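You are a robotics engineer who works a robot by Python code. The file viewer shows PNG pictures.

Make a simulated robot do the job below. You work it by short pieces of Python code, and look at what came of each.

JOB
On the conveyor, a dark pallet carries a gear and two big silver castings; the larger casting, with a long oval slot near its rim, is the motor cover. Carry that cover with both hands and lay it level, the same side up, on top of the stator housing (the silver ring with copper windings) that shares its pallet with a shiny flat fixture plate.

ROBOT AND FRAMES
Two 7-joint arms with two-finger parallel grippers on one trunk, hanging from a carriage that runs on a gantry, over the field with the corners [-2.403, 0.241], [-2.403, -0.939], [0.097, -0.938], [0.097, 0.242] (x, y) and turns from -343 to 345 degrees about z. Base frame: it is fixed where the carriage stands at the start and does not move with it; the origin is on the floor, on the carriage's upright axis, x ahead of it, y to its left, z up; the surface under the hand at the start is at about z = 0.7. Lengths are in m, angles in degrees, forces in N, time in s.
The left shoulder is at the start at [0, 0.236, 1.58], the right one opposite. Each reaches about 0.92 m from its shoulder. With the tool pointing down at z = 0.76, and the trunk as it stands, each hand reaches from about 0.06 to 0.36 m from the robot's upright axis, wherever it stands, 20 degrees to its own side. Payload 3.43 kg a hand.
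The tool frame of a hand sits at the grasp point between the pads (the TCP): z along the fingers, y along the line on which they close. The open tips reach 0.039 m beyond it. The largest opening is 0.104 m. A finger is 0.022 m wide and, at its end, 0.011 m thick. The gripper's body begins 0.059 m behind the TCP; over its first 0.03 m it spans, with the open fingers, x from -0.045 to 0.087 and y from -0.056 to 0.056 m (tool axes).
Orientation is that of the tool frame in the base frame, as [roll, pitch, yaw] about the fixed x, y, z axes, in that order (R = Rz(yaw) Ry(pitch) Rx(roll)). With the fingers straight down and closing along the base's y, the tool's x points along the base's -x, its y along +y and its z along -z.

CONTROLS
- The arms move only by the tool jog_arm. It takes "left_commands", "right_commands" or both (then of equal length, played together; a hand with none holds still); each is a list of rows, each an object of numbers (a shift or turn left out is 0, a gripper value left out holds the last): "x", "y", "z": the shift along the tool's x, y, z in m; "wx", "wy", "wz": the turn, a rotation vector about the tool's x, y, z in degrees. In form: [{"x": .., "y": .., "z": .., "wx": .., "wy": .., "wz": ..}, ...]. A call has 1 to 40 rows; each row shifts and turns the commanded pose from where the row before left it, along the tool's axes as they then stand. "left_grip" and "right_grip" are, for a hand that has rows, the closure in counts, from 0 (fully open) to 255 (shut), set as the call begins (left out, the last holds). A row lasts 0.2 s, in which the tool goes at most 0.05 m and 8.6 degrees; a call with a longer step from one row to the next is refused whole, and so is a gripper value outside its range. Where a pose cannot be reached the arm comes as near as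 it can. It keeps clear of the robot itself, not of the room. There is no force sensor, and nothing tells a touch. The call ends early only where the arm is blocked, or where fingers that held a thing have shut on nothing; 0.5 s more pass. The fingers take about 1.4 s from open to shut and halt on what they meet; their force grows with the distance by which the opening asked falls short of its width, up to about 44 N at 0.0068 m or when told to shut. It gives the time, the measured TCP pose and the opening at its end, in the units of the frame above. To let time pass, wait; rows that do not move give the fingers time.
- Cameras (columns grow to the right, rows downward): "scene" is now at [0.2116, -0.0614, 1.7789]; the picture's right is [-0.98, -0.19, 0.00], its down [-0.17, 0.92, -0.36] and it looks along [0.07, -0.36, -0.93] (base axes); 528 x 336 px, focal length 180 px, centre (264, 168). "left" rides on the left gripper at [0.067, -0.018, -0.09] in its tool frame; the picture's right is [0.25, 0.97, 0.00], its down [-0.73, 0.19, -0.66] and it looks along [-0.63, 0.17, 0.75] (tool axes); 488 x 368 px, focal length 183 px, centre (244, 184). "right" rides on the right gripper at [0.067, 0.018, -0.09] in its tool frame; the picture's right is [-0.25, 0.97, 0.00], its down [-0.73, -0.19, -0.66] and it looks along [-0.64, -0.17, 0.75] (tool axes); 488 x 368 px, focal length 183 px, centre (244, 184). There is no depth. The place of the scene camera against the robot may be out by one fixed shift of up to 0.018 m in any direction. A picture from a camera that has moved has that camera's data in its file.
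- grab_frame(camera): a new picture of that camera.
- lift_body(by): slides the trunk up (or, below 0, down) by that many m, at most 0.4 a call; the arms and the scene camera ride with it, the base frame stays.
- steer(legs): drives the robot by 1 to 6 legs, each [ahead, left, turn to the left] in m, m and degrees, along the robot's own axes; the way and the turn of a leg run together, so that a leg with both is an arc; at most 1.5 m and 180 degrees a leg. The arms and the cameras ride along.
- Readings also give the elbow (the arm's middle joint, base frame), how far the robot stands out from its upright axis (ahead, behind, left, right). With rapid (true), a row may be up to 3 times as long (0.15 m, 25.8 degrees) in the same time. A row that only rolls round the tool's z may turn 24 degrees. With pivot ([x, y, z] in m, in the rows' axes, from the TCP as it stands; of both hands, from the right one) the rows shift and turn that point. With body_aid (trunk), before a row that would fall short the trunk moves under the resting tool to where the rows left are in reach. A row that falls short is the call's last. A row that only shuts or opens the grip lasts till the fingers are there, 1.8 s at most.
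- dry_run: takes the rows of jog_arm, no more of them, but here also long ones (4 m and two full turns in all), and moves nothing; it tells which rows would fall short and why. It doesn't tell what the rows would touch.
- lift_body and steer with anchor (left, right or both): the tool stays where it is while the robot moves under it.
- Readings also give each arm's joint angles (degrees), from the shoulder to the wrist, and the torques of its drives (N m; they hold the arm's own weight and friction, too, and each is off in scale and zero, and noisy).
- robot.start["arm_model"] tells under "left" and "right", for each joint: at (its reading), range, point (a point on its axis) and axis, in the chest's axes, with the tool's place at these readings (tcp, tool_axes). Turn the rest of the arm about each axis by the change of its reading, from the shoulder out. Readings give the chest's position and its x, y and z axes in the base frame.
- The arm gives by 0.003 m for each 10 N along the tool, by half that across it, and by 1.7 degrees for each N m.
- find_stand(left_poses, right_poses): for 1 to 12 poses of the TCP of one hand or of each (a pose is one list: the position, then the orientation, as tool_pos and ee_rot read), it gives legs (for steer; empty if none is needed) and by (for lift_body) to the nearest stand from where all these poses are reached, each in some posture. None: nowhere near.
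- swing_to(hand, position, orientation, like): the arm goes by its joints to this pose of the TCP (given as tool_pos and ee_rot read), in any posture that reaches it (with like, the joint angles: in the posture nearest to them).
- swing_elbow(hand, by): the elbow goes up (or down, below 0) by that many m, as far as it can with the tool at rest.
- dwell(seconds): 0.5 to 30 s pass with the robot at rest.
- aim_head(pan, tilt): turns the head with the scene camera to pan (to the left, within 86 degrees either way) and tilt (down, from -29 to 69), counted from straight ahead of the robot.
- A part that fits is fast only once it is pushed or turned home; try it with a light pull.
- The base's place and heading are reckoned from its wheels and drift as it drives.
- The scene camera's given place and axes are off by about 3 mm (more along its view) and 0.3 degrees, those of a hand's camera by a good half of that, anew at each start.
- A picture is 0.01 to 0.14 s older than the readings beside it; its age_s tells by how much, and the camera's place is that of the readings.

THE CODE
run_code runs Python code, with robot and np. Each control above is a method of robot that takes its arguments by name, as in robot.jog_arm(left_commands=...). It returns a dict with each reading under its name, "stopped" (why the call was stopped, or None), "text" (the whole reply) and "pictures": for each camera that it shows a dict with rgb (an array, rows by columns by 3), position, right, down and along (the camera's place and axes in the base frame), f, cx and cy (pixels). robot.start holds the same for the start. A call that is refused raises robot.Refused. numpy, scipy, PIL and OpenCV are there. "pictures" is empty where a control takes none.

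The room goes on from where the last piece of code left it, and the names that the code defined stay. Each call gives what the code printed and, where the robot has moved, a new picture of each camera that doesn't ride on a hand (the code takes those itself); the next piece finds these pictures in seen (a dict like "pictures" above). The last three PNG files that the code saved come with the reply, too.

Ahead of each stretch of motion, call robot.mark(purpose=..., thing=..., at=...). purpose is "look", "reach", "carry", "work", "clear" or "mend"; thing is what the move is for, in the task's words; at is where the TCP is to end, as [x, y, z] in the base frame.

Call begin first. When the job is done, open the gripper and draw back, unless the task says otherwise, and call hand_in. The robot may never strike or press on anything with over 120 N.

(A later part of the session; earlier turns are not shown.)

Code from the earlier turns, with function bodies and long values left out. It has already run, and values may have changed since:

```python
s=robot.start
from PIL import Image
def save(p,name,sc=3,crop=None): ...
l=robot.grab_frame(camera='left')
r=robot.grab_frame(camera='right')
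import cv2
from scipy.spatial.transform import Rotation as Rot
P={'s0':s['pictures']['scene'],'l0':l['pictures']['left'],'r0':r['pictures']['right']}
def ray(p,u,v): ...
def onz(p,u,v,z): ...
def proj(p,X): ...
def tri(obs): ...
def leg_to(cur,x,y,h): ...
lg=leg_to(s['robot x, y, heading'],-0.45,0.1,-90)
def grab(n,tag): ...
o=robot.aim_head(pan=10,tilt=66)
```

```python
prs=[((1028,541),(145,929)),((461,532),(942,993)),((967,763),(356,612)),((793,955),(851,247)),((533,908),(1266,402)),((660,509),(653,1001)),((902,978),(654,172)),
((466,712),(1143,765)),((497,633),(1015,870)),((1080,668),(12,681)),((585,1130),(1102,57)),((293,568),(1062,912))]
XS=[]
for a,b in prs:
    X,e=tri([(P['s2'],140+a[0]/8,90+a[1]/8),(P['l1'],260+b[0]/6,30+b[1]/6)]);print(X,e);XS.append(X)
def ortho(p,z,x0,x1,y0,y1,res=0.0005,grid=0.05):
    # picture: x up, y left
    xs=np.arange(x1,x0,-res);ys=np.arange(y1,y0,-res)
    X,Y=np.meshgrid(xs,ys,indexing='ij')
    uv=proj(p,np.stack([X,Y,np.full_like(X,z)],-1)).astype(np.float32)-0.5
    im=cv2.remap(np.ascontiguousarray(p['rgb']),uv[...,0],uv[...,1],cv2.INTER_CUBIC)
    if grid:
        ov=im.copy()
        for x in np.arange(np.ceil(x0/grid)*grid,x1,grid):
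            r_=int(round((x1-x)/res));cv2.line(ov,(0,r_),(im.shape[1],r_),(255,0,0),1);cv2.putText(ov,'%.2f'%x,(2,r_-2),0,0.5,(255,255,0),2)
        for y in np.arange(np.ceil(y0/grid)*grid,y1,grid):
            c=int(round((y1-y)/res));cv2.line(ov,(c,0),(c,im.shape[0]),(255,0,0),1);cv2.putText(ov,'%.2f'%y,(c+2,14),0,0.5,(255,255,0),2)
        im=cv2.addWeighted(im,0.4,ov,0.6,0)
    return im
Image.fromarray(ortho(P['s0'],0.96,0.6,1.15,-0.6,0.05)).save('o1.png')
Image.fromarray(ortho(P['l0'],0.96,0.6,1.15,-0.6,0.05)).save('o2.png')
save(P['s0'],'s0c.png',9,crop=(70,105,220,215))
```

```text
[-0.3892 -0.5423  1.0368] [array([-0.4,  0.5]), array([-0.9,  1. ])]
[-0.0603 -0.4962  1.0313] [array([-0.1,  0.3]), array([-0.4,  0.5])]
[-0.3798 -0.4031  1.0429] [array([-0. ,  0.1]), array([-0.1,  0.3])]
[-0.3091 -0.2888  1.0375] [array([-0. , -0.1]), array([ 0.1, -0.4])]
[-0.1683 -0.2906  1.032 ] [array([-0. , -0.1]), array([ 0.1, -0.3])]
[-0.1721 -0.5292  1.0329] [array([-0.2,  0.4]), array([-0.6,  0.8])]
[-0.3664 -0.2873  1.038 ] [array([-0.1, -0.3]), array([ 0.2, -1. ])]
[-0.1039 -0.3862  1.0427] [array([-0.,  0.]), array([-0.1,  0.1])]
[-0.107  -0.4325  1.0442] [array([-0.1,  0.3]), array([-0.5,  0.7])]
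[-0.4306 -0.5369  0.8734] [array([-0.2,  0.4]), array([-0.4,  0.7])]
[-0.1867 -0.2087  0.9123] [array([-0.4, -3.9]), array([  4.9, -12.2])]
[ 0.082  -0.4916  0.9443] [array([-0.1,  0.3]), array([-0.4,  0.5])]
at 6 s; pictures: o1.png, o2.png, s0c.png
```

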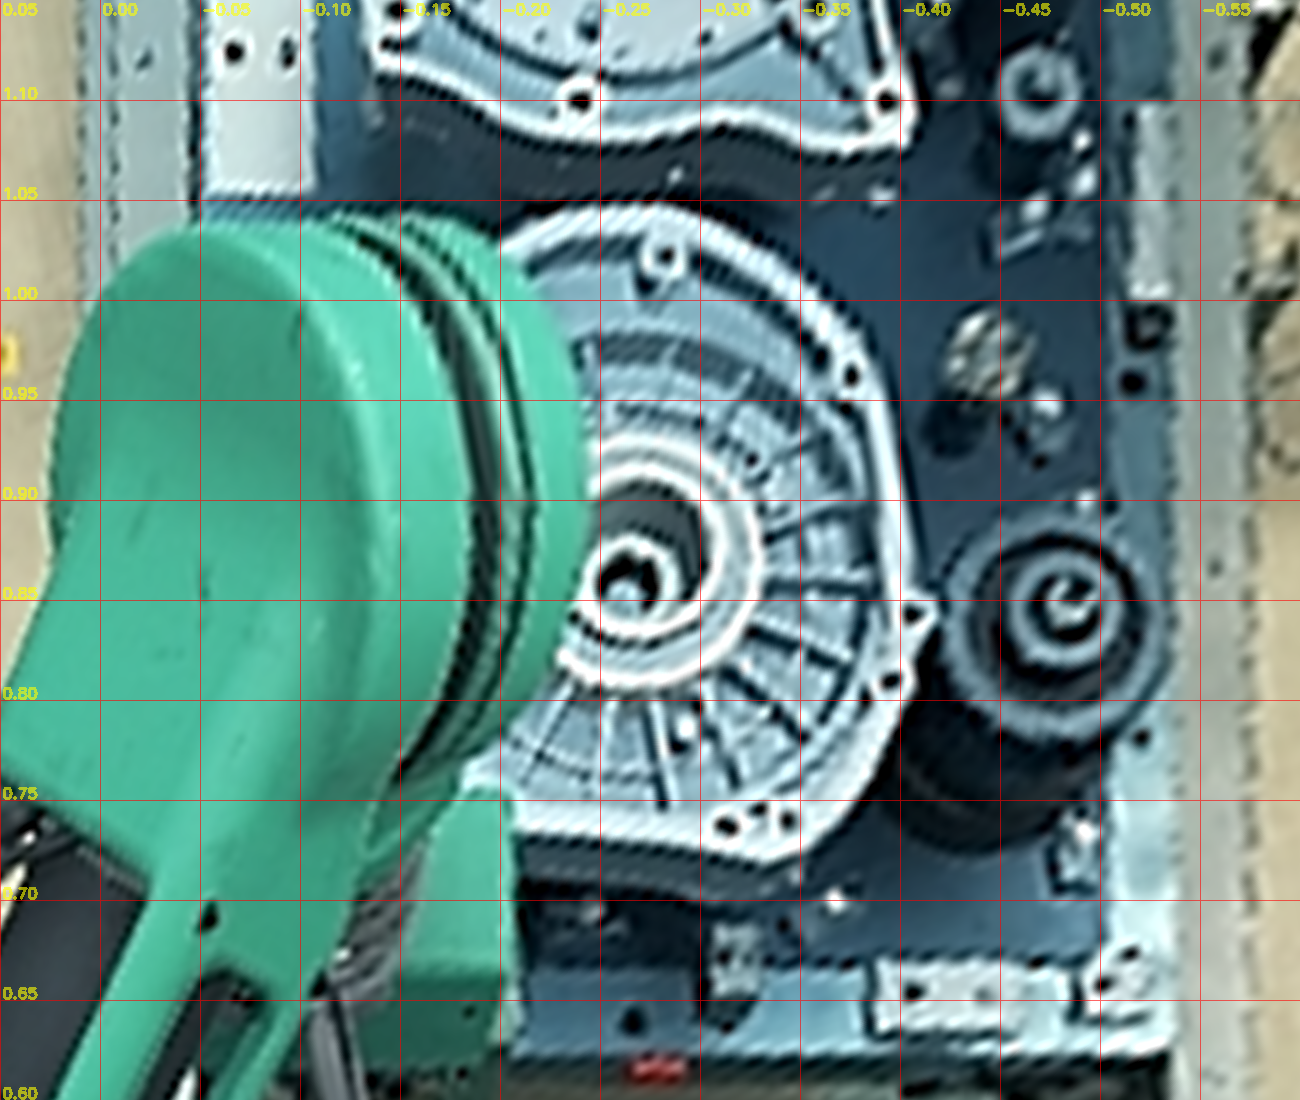

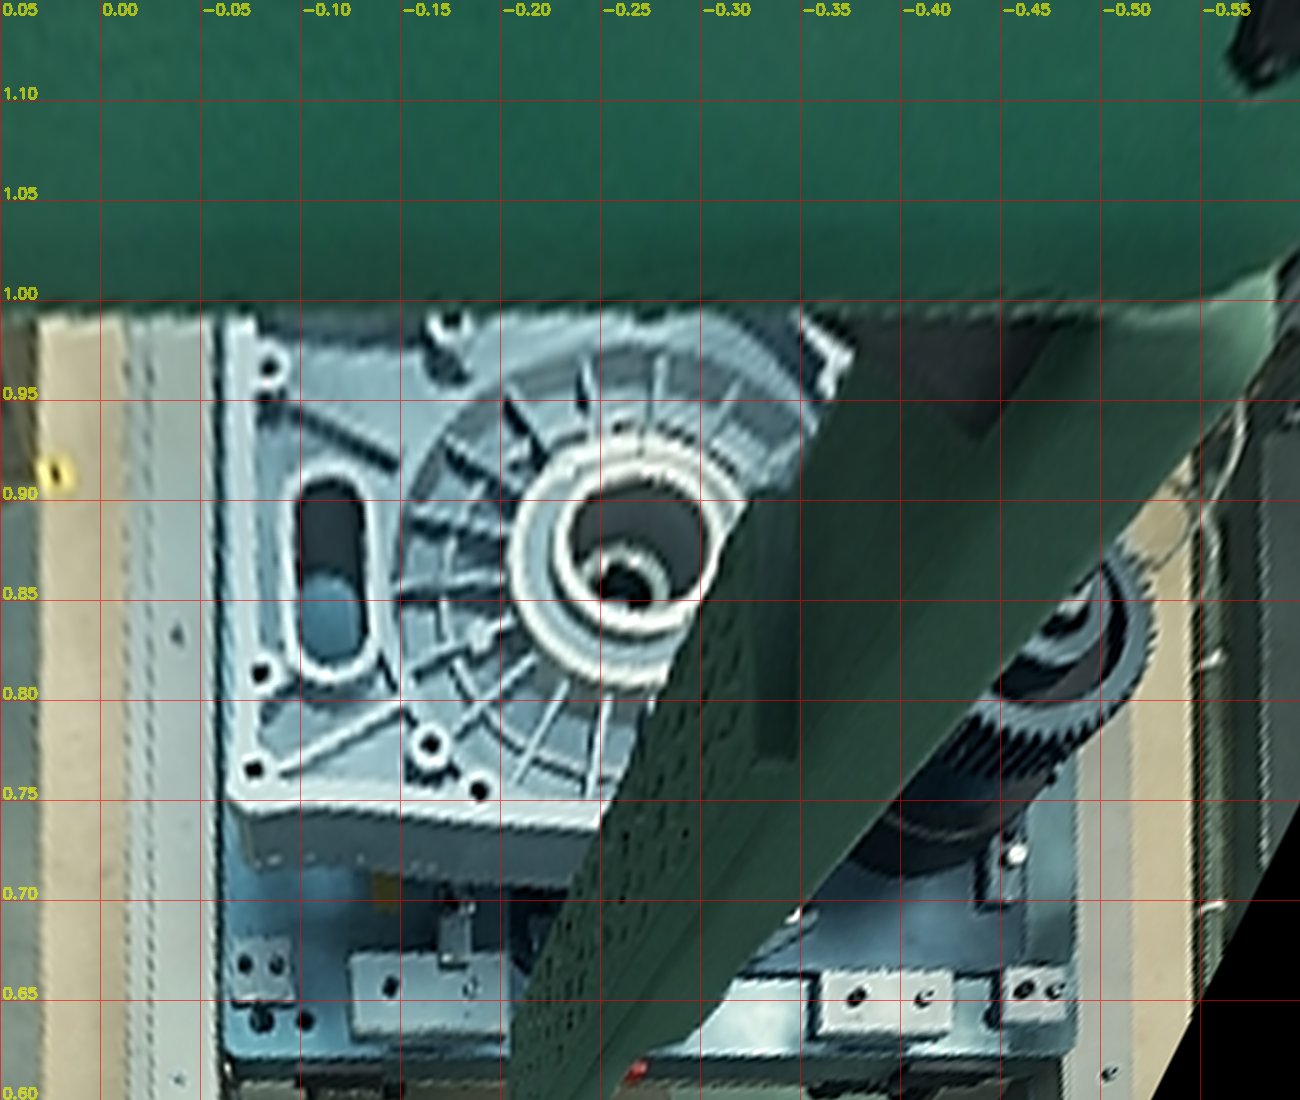

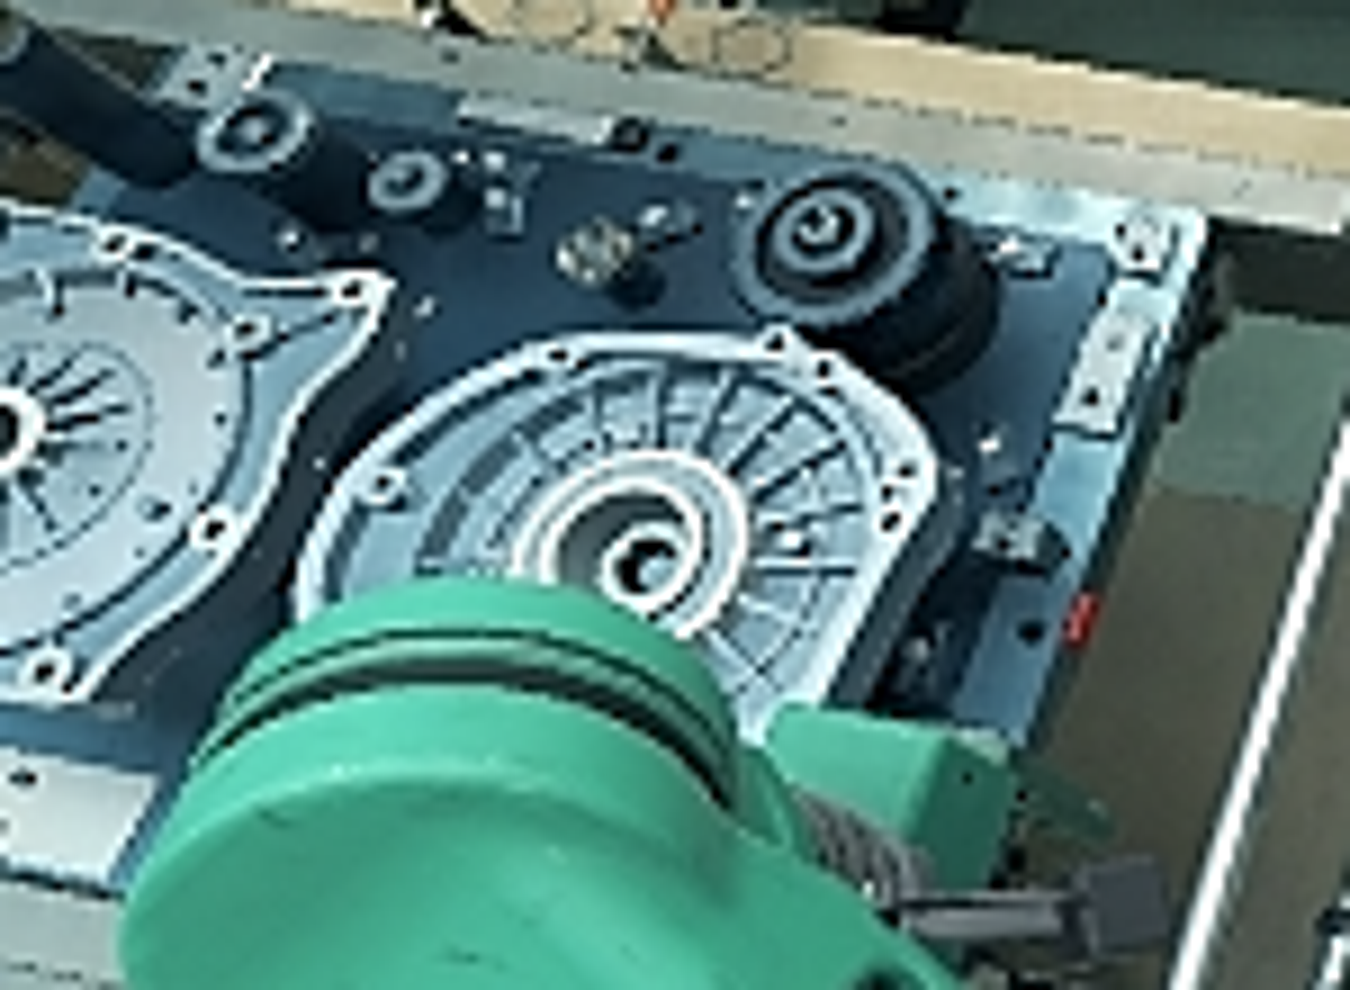

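```python
from scipy.optimize import least_squares
AM=s['arm_model']
def fk(h,q,allp=False):
    m=AM[h];R=np.eye(3);t=np.zeros(3);pts=[]
    for i in range(7):
        p=np.array(m['point'][i]);a=np.array(m['axis'][i]);a=a/np.linalg.norm(a)
        pts.append(R@p+t)
        Ri=Rot.from_rotvec(a*np.radians(q[i]-m['at'][i])).as_matrix()
        t=R@(p-Ri@p)+t;R=R@Ri
    X=R@np.array(m['tcp'])+t;T=R@np.array(m['tool_axes']).T
    return (X,T,np.array(pts)) if allp else (X,T)
def ik(h,X,T,q0,w=1e-5):
    rg=np.array(AM[h]['range']);q0=np.clip(q0,rg[:,0]+.01,rg[:,1]-.01)
    def f(q):
        x,t=fk(h,q);return np.r_[x-X,0.2*Rot.from_matrix(t@T.T).as_rotvec(),w*(q-q0)]
    r_=least_squares(f,q0,bounds=(rg[:,0],rg[:,1]),x_scale=30)
    return r_.x,np.linalg.norm(r_.fun[:6])
def toolR(tilt,yaw=0,top=True):
    t=np.radians(tilt);z=np.array([np.sin(t),0,-np.cos(t)]);x=np.array([np.cos(t),0,np.sin(t)])*(1 if top else -1)
    return Rot.from_euler('z',yaw,degrees=True).as_matrix()@np.c_[x,np.cross(z,x),z]
def eul(T): return Rot.from_matrix(T).as_euler('xyz',degrees=True)
np.set_printoptions(suppress=True,precision=4,linewidth=160)
rng=np.random.default_rng(0)
for tilt,cz in [(30,1.2),(35,1.3),(40,1.3),(40,1.35),(45,1.35)]:
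  for h,X in (('left',[0.86,-0.08,0.97]),('right',[0.885,-0.395,0.97])):
    sols=[]
    for k in range(14):
        rg=np.array(AM[h]['range']);q0=rng.uniform(rg[:,0],rg[:,1]);q0[:4]=[0,60,10,30]
        q,e=ik(h,np.array(X)-[0.09,-0.24,cz],toolR(tilt),q0)
        if e<2e-3 and not any(np.abs(q[4:]-s_[4:]).max()<25 for s_ in sols): sols.append(q)
    print(tilt,cz,h,[q.round(0) for q in sols])
  print(robot.find_stand(left_poses=[[0.86,-0.08,0.97,*eul(toolR(tilt))]],right_poses=[[0.885,-0.395,0.97,*eul(toolR(tilt))]])['text'])
save(P['s2'],'s2c.png',8,crop=(300,170,480,320))
save(P['r1'],'r1c.png',6,crop=(60,40,280,220))
```

```text
30 1.2 left [array([ -7.,  56.,  11.,  41., 149.,  93., -21.]), array([  -7.,   54.,   41.,    2.,   19.,  -78., -151.])]
30 1.2 right [array([ -7.,  70.,  -1.,  33., 152.,  85., -18.]), array([  -7.,   71.,   18.,    2.,   16.,  -73., -152.])]
legs: None
by: None
35 1.3 left [array([  -7.,   46.,   11.,   41.,   16.,  -74., -152.]), array([ -7.,  42.,  33.,  17., 157.,  67., -10.])]
35 1.3 right [array([ -7.,  59.,   5.,  27., 157.,  66., -10.]), array([  -7.,   58.,   12.,   19.,   12.,  -63., -154.])]
legs: [[0.3008, 0.5431, 0.0], [0.0, 0.0, 90.0]]
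by: -0.4
40 1.3 left [array([  -7.,   45.,    4.,   52.,   15.,  -71., -153.]), array([ -7.,  36.,  28.,  31., 157.,  66., -10.])]
40 1.3 right [array([ -7.,  54.,   0.,  41., 157.,  65.,  -9.]), array([  -7.,   48.,   24.,   17.,    9.,  -58., -155.])]
legs: [[0.3008, 0.5431, 0.0], [0.0, 0.0, 90.0]]
by: -0.4
40 1.35 left [array([ -7.,  41.,  38.,   2., 161.,  48.,  -2.]), array([  -7.,   41.,   13.,   37.,   11.,  -60., -155.])]
40 1.35 right [array([  -7.,   55.,    3.,   27.,    8.,  -53., -156.]), array([ -7.,  58.,  -5.,  33., 159.,  54.,  -5.])]
legs: [[0.3008, 0.5431, 0.0], [0.0, 0.0, 90.0]]
by: -0.4
45 1.35 left [array([  -7.,   39.,    8.,   46.,    8.,  -56., -156.]), array([ -7.,  41.,   3.,  50., 158.,  57.,  -6.])]
45 1.35 right [array([ -7.,  51.,  -2.,  39., 159.,  51.,  -3.]), array([  -7.,   46.,   18.,   19.,    4.,  -45., -157.])]
legs: [[0.3008, 0.5431, 0.0], [0.0, 0.0, 90.0]]
by: -0.4
at 6 s; pictures: scene, s2c.png, r1c.png
```

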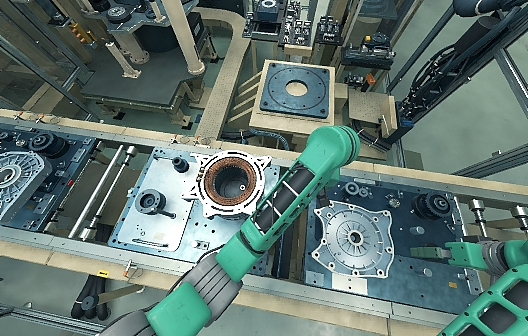

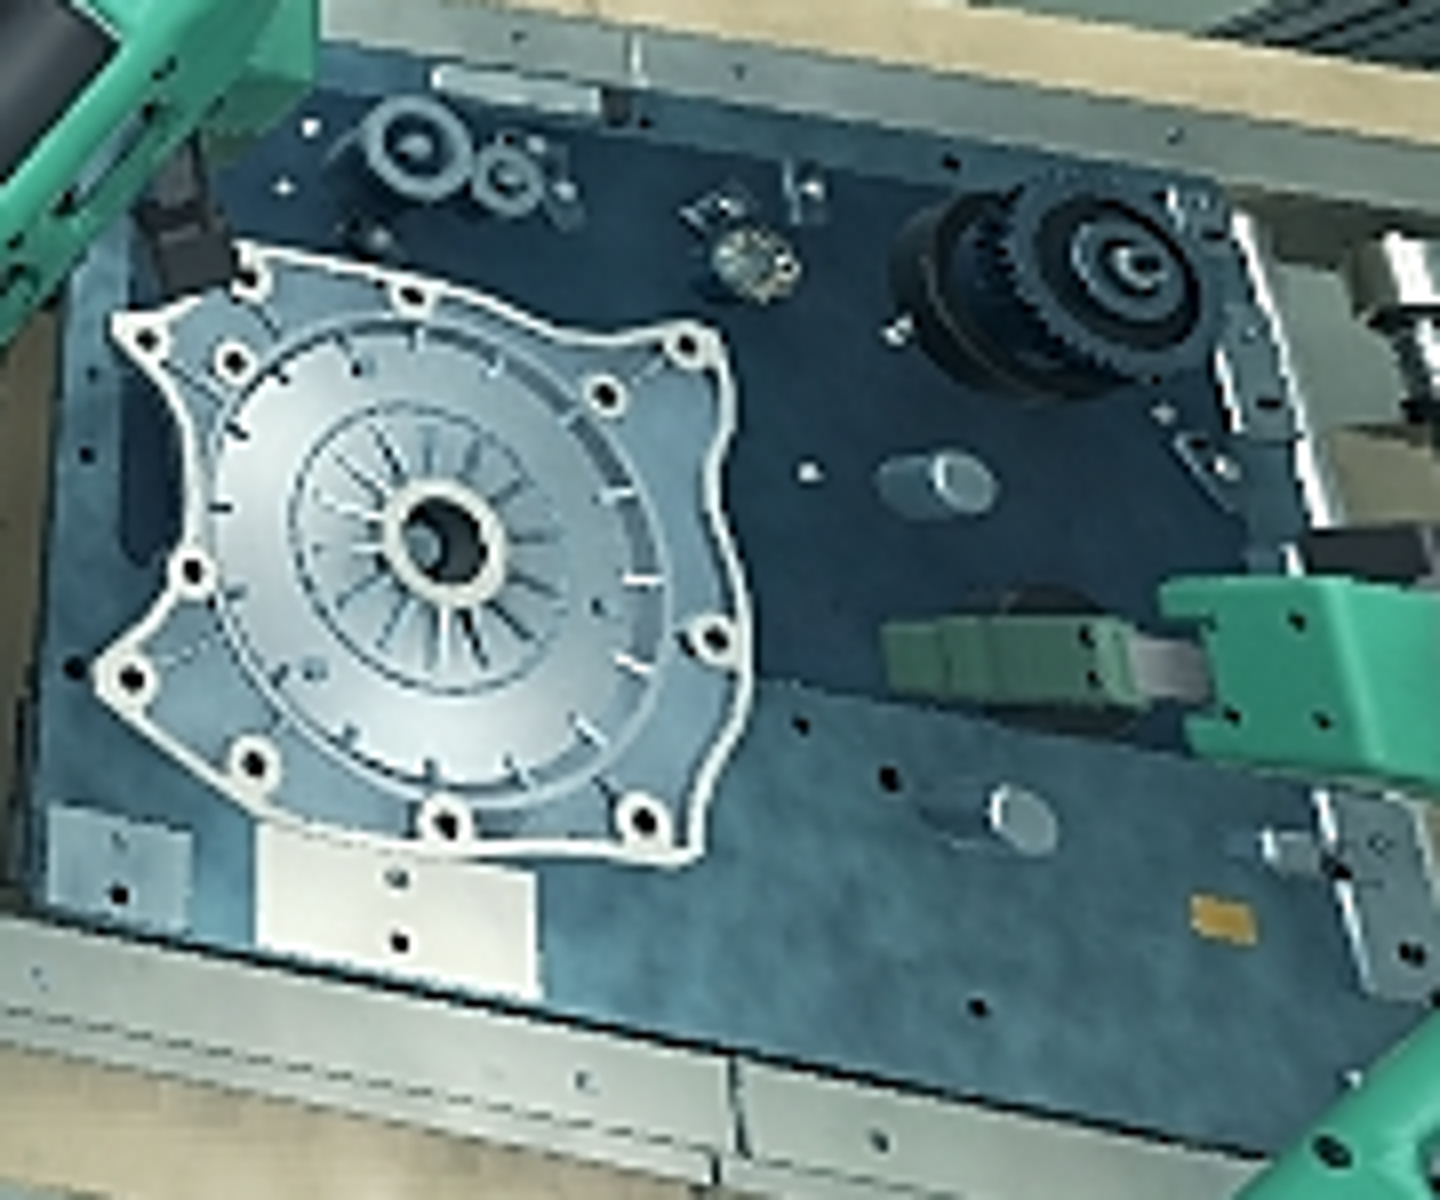

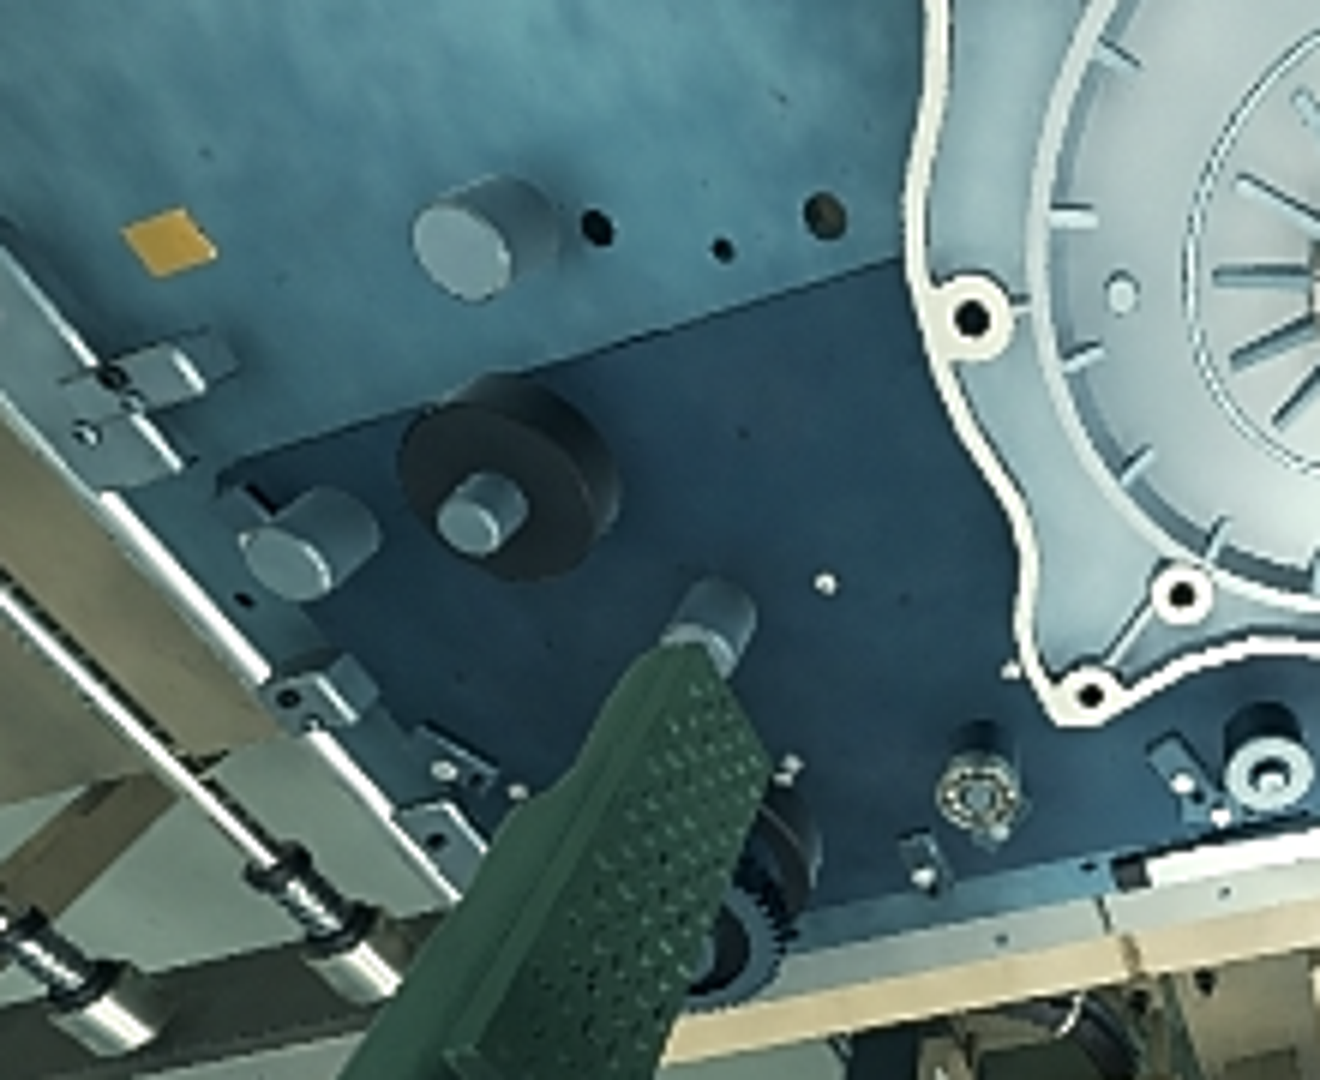

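```python
for a,b in [((1025,822),(462,251)),((1224,918),(168,243)),((755,262),(978,797)),((715,638),(972,319)),((686,345),(1091,695))]:
    print(tri([(P['s2'],300+a[0]/8,170+a[1]/8),(P['r1'],60+b[0]/6,40+b[1]/6)]))
lg=leg_to(o['robot x, y, heading'],0.085,-0.24,0);print(lg)
robot.mark(purpose="reach",thing="motor cover",at=[0.86,-0.08,0.97])
o=robot.steer(legs=[lg]);print(o['text'])
save(grab('scene','s3'),'scene3.png');save(grab('left','l3'),'left3.png',2);save(grab('right','r3'),'right3.png',2)
```

```text
(array([-1.1015, -0.1836,  0.9487]), [array([-0. ,  0.1]), array([0.1, 0.1])])
(array([-1.2102, -0.1571,  0.9263]), [array([0., 0.]), array([0.1, 0.1])])
(array([-1.0259, -0.467 ,  0.9125]), [array([-0.3,  0.2]), array([-0.2,  0.4])])
(array([-0.9436, -0.2418,  0.9697]), [array([-0.1,  0.2]), array([0. , 0.5])])
(array([-0.946 , -0.3928,  0.9646]), [array([-0.4,  0.4]), array([-0.3,  0.9])])
[0.6867366863704872, 0.14877909010748863, 90.4]
clock: 10.7
left_tool_pos: [0.5535, -0.3202, 1.2561]
left_ee_rot: [-179.9, 0.0, 179.9]
left_finger_gap: 0.1041
left_joint angles: [-33.9, 37.9, -7.4, 86.7, 109.2, 160.3, 143.1]
left_joint torques: [-1.55, 22.01, 13.58, 10.78, -0.06, 0.08, -0.11]
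left_elbow: [0.2595, -0.1236, 1.3319]
right_tool_pos: [0.4104, -0.6896, 1.2607]
right_ee_rot: [179.9, 0.0, 180.0]
right_finger_gap: 0.104
right_joint angles: [32.9, -35.9, 74.5, 76.9, 113.8, 155.2, 80.8]
right_joint torques: [-0.44, 6.43, 17.74, 8.84, 0.21, 0.02, 0.06]
right_elbow: [0.1115, -0.4963, 1.3449]
trunk travel left (down, up): [-0.594, 0.046]
robot x, y, heading: [0.0807, -0.2402, 0.2]
stands out: [0.532, 0.169, 0.334, 0.515]
chest position: [0.083, -0.239, 1.5807]
chest axes: [[1.0, -0.0018, 0.0], [0.0018, 1.0, -0.0001], [0.0, 0.0001, 1.0]]
head pan, tilt: [9.9, 65.9]
cut short: leg 1
at 11 s; pictures: scene, scene3.png, left3.png, right3.png
```

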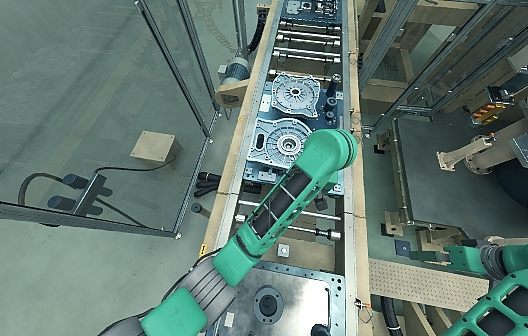

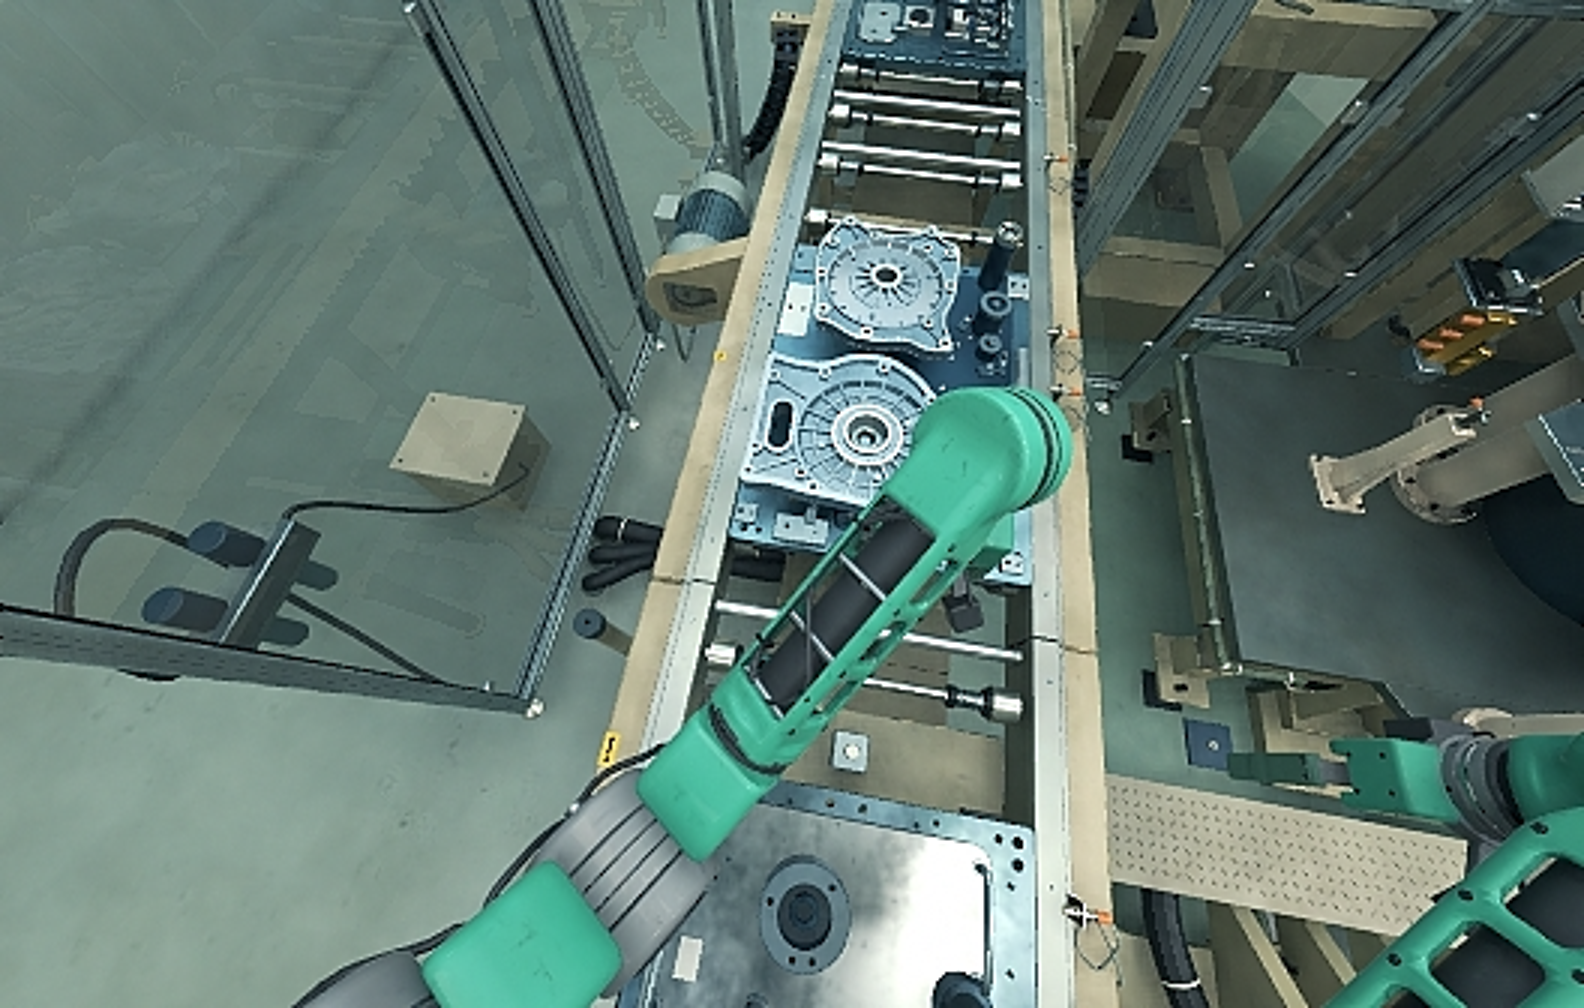

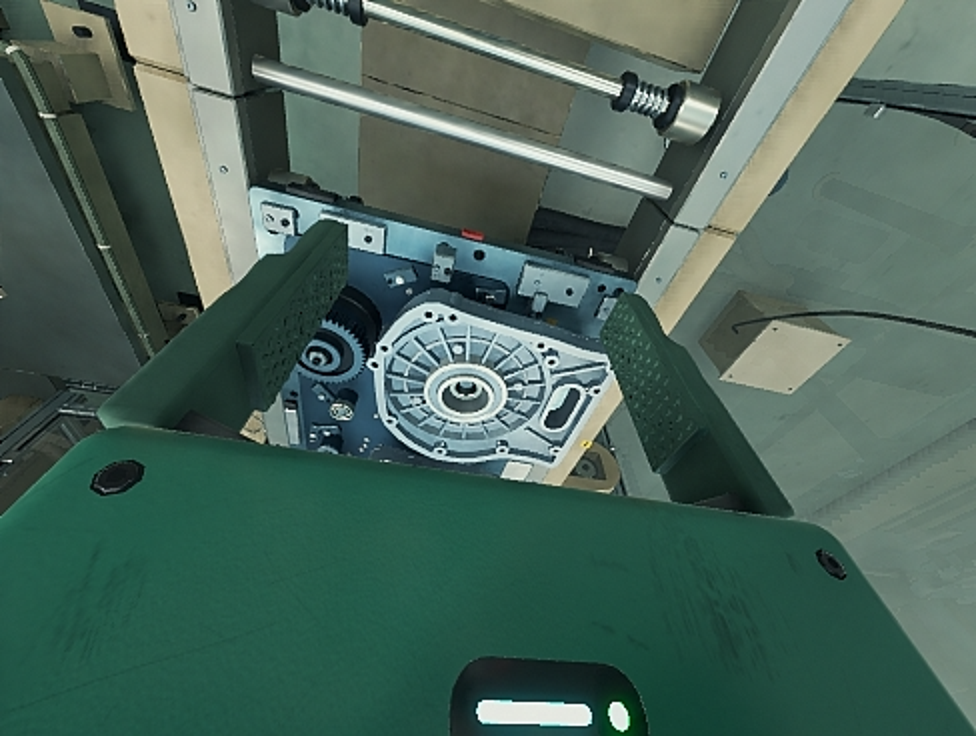

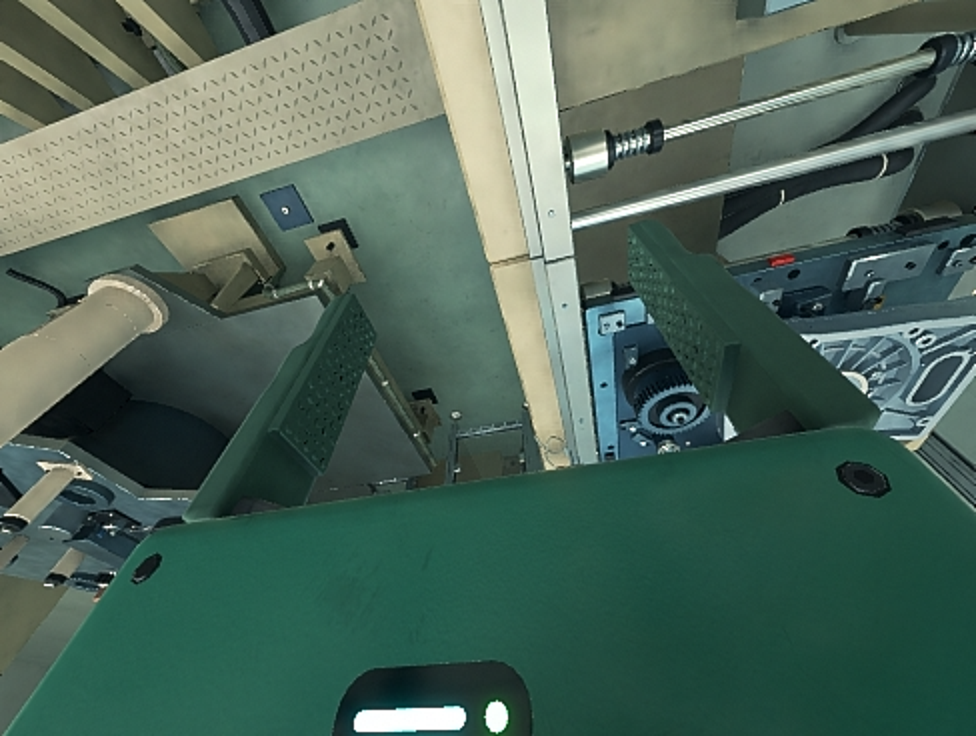

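```python
save(P['l3'],'l3c.png',8,crop=(140,125,320,250))
Image.fromarray(ortho(P['l3'],0.96,0.6,1.15,-0.6,0.05)).save('o1.png')
Image.fromarray(ortho(P['s3'],0.96,0.6,1.15,-0.6,0.05)).save('o2.png')
```

```text
at 11 s; pictures: l3c.png, o1.png, o2.png
```

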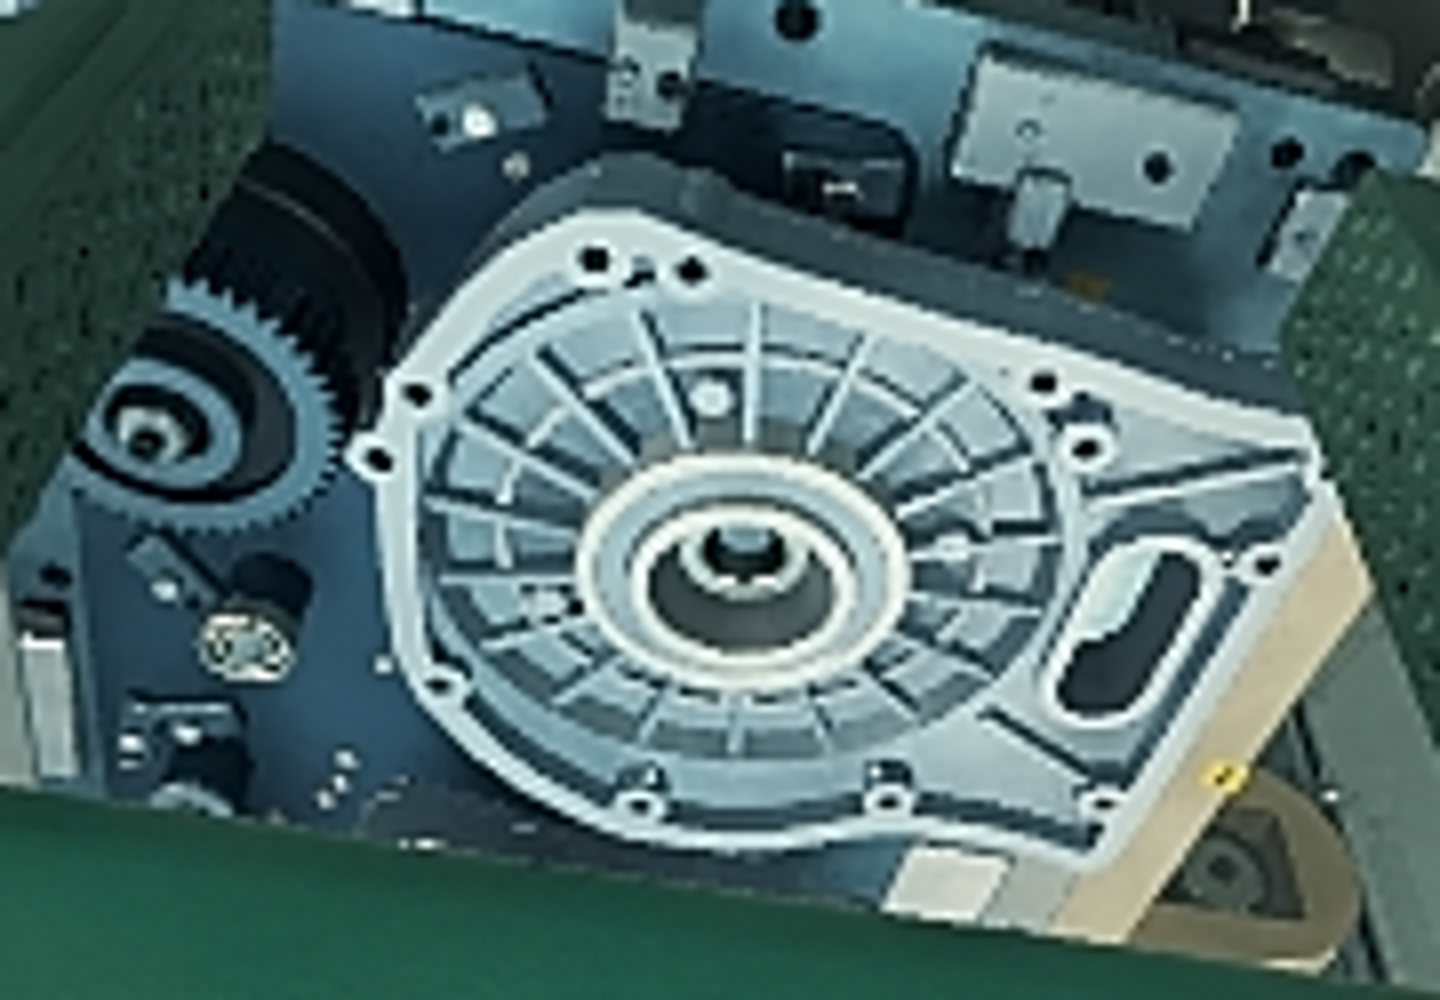

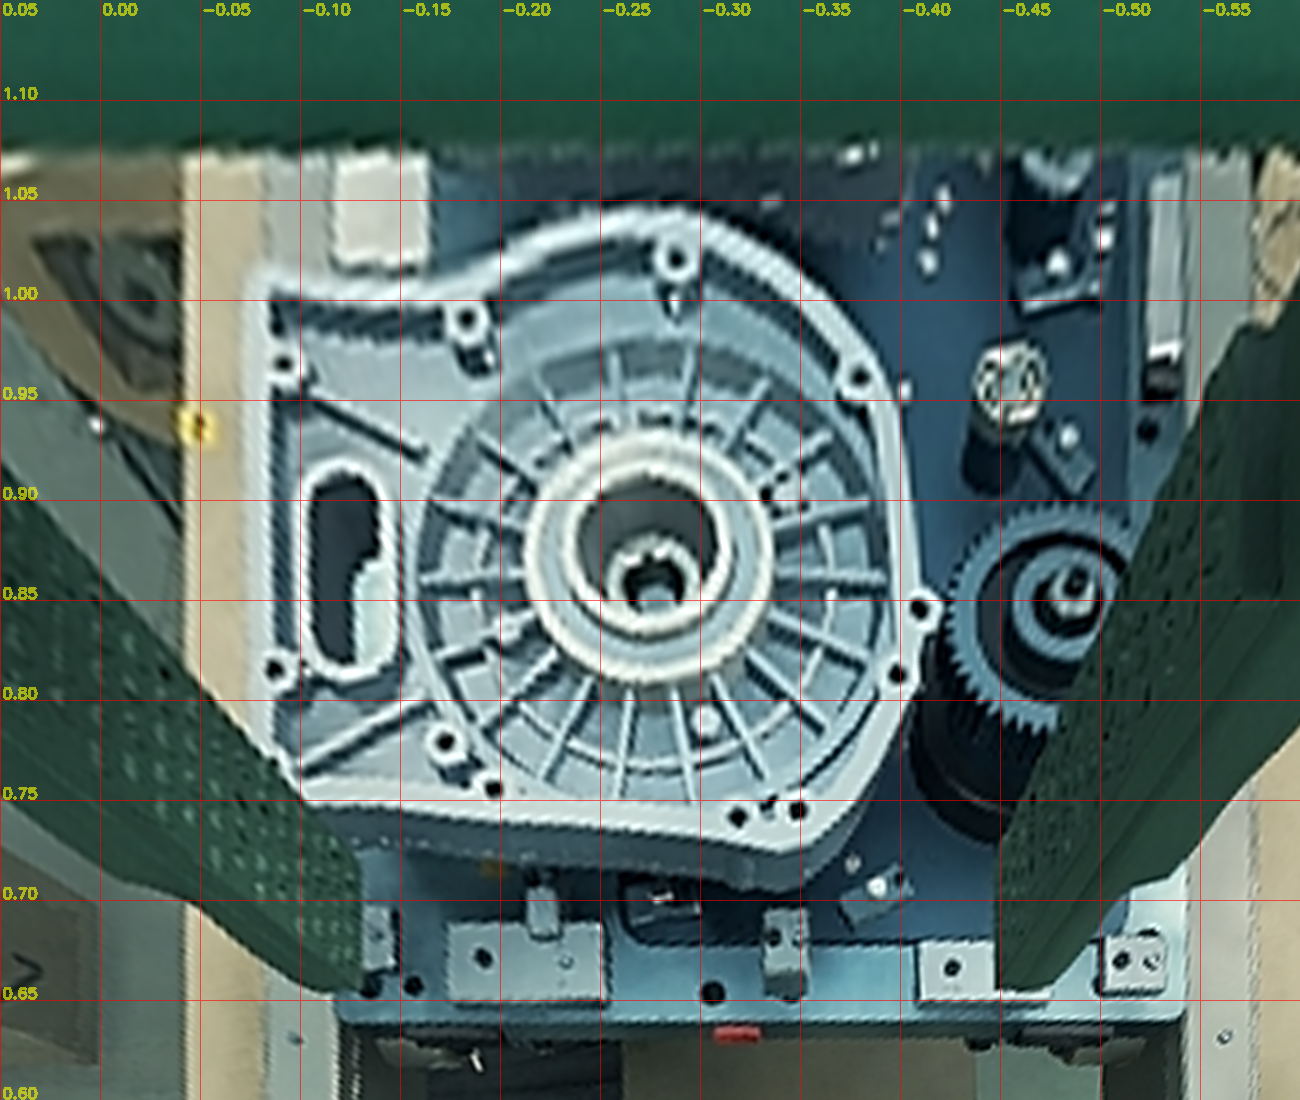

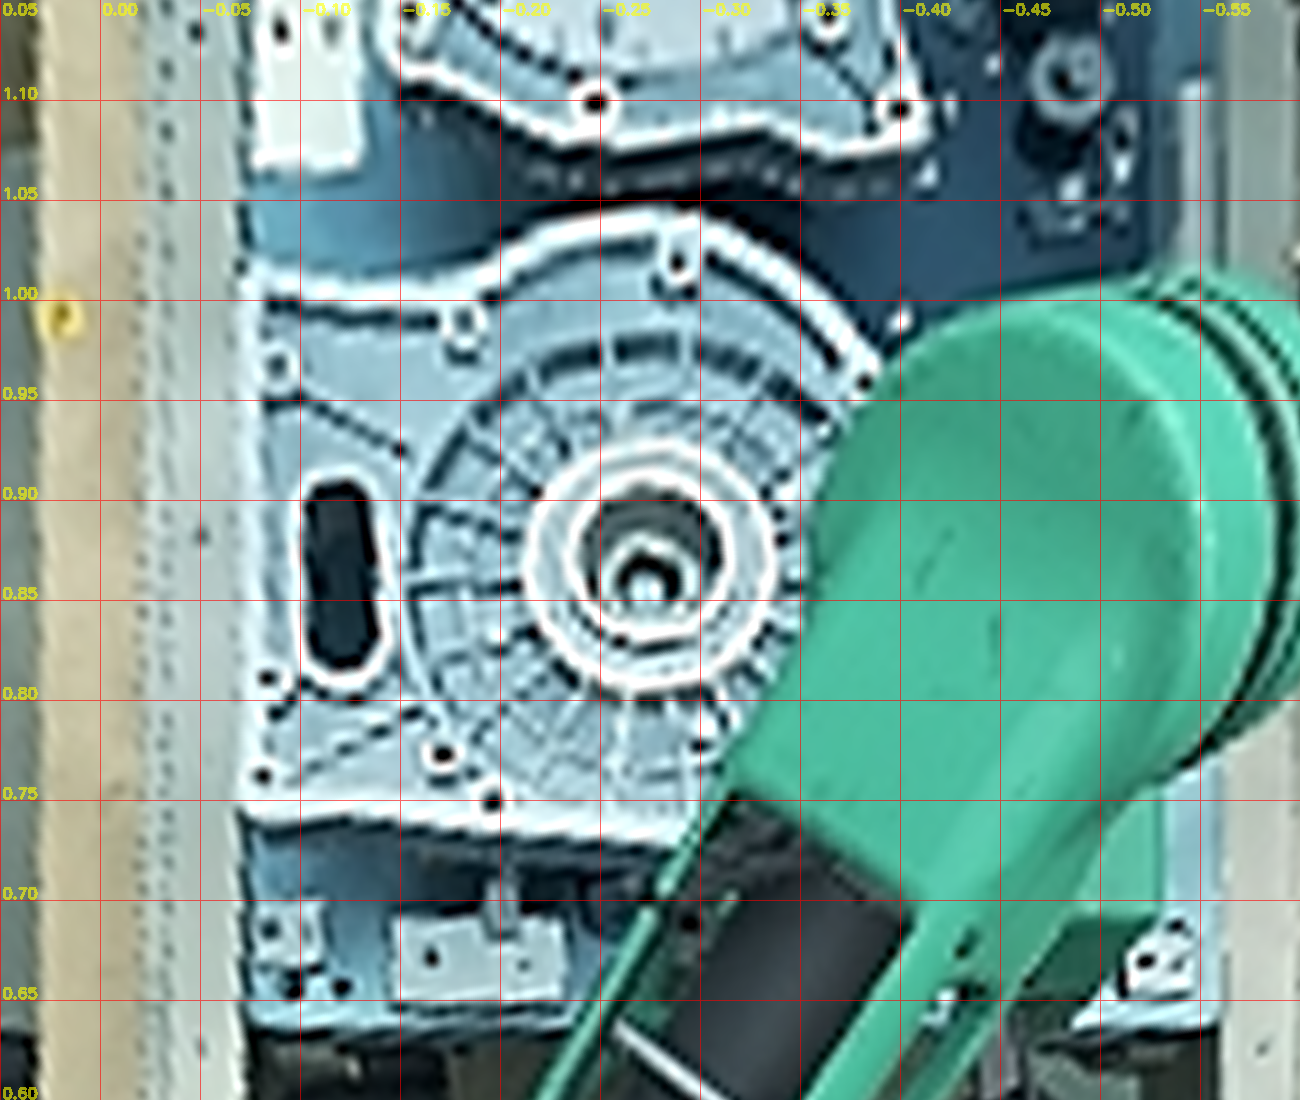

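```python
from scipy.spatial.transform import Slerp
outl=np.array([(243,270),(330,283),(460,278),(540,230),(660,202),(770,240),(870,330),(905,420),(920,590),(918,680),(865,790),(790,853),(560,824),(245,795)])
outl=np.c_[1.15-outl[:,1]*0.0005,0.05-outl[:,0]*0.0005]
m=cv2.moments(outl.astype(np.float32));print('centroid',m['m10']/m['m00'],m['m01']/m['m00'],m['m00'])
def pose(o,h): return np.array(o[h+'_tool_pos']),Rot.from_euler('xyz',o[h+'_ee_rot'],degrees=True).as_matrix()
def rows_from(p0,T0,wps):
    rows=[]
    for p,T in wps:
        d=T0.T@(p-p0);w=Rot.from_matrix(T0.T@T).as_rotvec(degrees=True)
        rows.append(dict(zip(['x','y','z','wx','wy','wz'],map(float,[*d,*w]))));p0,T0=p,T
    return rows
def reach_path(o,h,p1,tilt,yaw,sign,n):
    p0,T0=pose(o,h);T1=toolR(tilt,yaw);w=[]
    ax=Rot.from_euler('z',yaw,degrees=True).apply([0,-1,0])
    def G(t): return (Rot.from_rotvec(ax*np.radians(tilt*t))*Rot.from_euler('z',(sign*180+yaw)*t,degrees=True)).as_matrix()@T0
    e=Rot.from_matrix(T1@G(1).T).as_rotvec()
    for i in range(1,n+1):
        t=i/n;w.append((p0+(np.array(p1)-p0)*t,Rot.from_rotvec(e*t).as_matrix()@G(t)))
    return w,rows_from(p0,T0,w)
wl,rl=reach_path(o,'left',[0.825,-0.088,1.345],32,0,-1,23)
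wr,rr=reach_path(o,'right',[0.852,-0.404,1.345],32,6,1,23)
for h,w,rw in(('left',wl,rl),('right',wr,rr)):
    q=np.array(o[h+'_joint angles']);print(max(np.linalg.norm([a['wx'],a['wy'],a['wz']]) for a in rw))
    for i,(p,T) in enumerate(w):
        q,e=ik(h,p-o['chest position'],T,q)
        if i%4==2: print(h,i,q.round(0),round(e,4),fk(h,q,True)[2][2:4,2])
print(robot.dry_run(left_commands=rl,right_commands=rr)['text'])
```

```text
centroid 0.8808474421552492 -0.2386479835951759 0.09261987665560878
7.947175246992561
left 2 [-30.  39.  -7.  86. 114. 153. 122.] 0.0 [-0.1264 -0.2437]
left 6 [-25.  40.  -6.  85. 120. 143.  93.] 0.0 [-0.124  -0.2368]
left 10 [-21.  42.  -5.  83. 126. 133.  64.] 0.0 [-0.1201 -0.2271]
left 14 [-16.  45.  -5.  79. 132. 122.  35.] 0.0 [-0.1145 -0.2144]
left 18 [-12.  49.  -5.  73. 139. 111.   6.] 0.0 [-0.1069 -0.1977]
left 22 [ -8.  53.  -5.  66. 145.  99. -24.] 0.0 [-0.0964 -0.1756]
8.207797300669359
right 2 [ 26. -30.  73.  73. 121. 150.  69.] 0.0 [-0.1401 -0.2316]
right 6 [ 17. -19.  70.  67. 130. 140.  54.] 0.0 [-0.1524 -0.2251]
right 10 [ 10.  -7.  67.  58. 138. 128.  37.] 0.0 [-0.1603 -0.2103]
right 14 [  4.   7.  61.  47. 145. 115.  17.] 0.0 [-0.1605 -0.1869]
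right 18 [ -1.  24.  51.  35. 151. 101.  -4.] 0.0 [-0.1478 -0.1538]
right 22 [ -5.  47.  34.  23. 156.  84. -25.] 0.0 [-0.1111 -0.1012]
every row is in reach
at 11 s; pictures: scene
```

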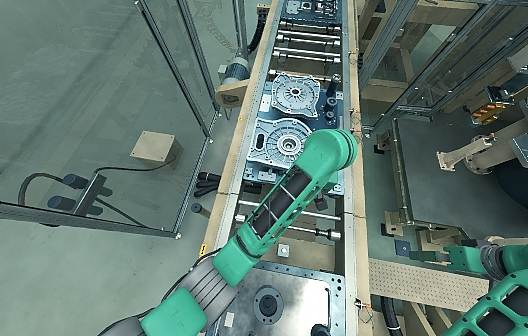

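```python
robot.mark(purpose="reach",thing="motor cover",at=[0.845,-0.088,0.98])
o=robot.jog_arm(left_commands=rl,right_commands=rr,left_grip=120,right_grip=177);print(o['text'])
save(grab('left','l4'),'left4.png',2);save(grab('right','r4'),'right4.png',2);grab('scene','s4');
```

```text
clock: 15.9
left_tool_pos: [0.8258, -0.0881, 1.3457]
left_ee_rot: [179.9, -31.9, 0.1]
left_finger_gap: 0.0549
left_joint angles: [-7.5, 52.6, -3.4, 65.4, 145.4, 99.7, -23.8]
left_joint torques: [-1.17, 26.19, 15.87, 11.17, -0.14, -0.35, -0.11]
left_elbow: [0.3577, -0.0393, 1.4073]
right_tool_pos: [0.8536, -0.4041, 1.3461]
right_ee_rot: [-179.8, -32.2, 5.7]
right_finger_gap: 0.0313
right_joint angles: [-5.2, 47.2, 32.8, 23.0, 156.2, 84.0, -25.0]
right_joint torques: [-1.19, 18.98, 20.78, 9.29, -0.03, -0.55, -0.1]
right_elbow: [0.3674, -0.4506, 1.4787]
left joints allow a turn about the tool's z of: [150.0, -190.0]
right joints allow a turn about the tool's z of: [200.0, -150.0]
trunk travel left (down, up): [-0.594, 0.046]
robot x, y, heading: [0.081, -0.2402, 0.2]
stands out: [0.801, 0.094, 0.315, 0.313]
chest position: [0.0839, -0.2391, 1.582]
chest axes: [[1.0, -0.0016, 0.0001], [0.0016, 1.0, 0.0], [-0.0001, 0.0, 1.0]]
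head pan, tilt: [9.9, 65.9]
at 16 s; pictures: scene, left4.png, right4.png
```

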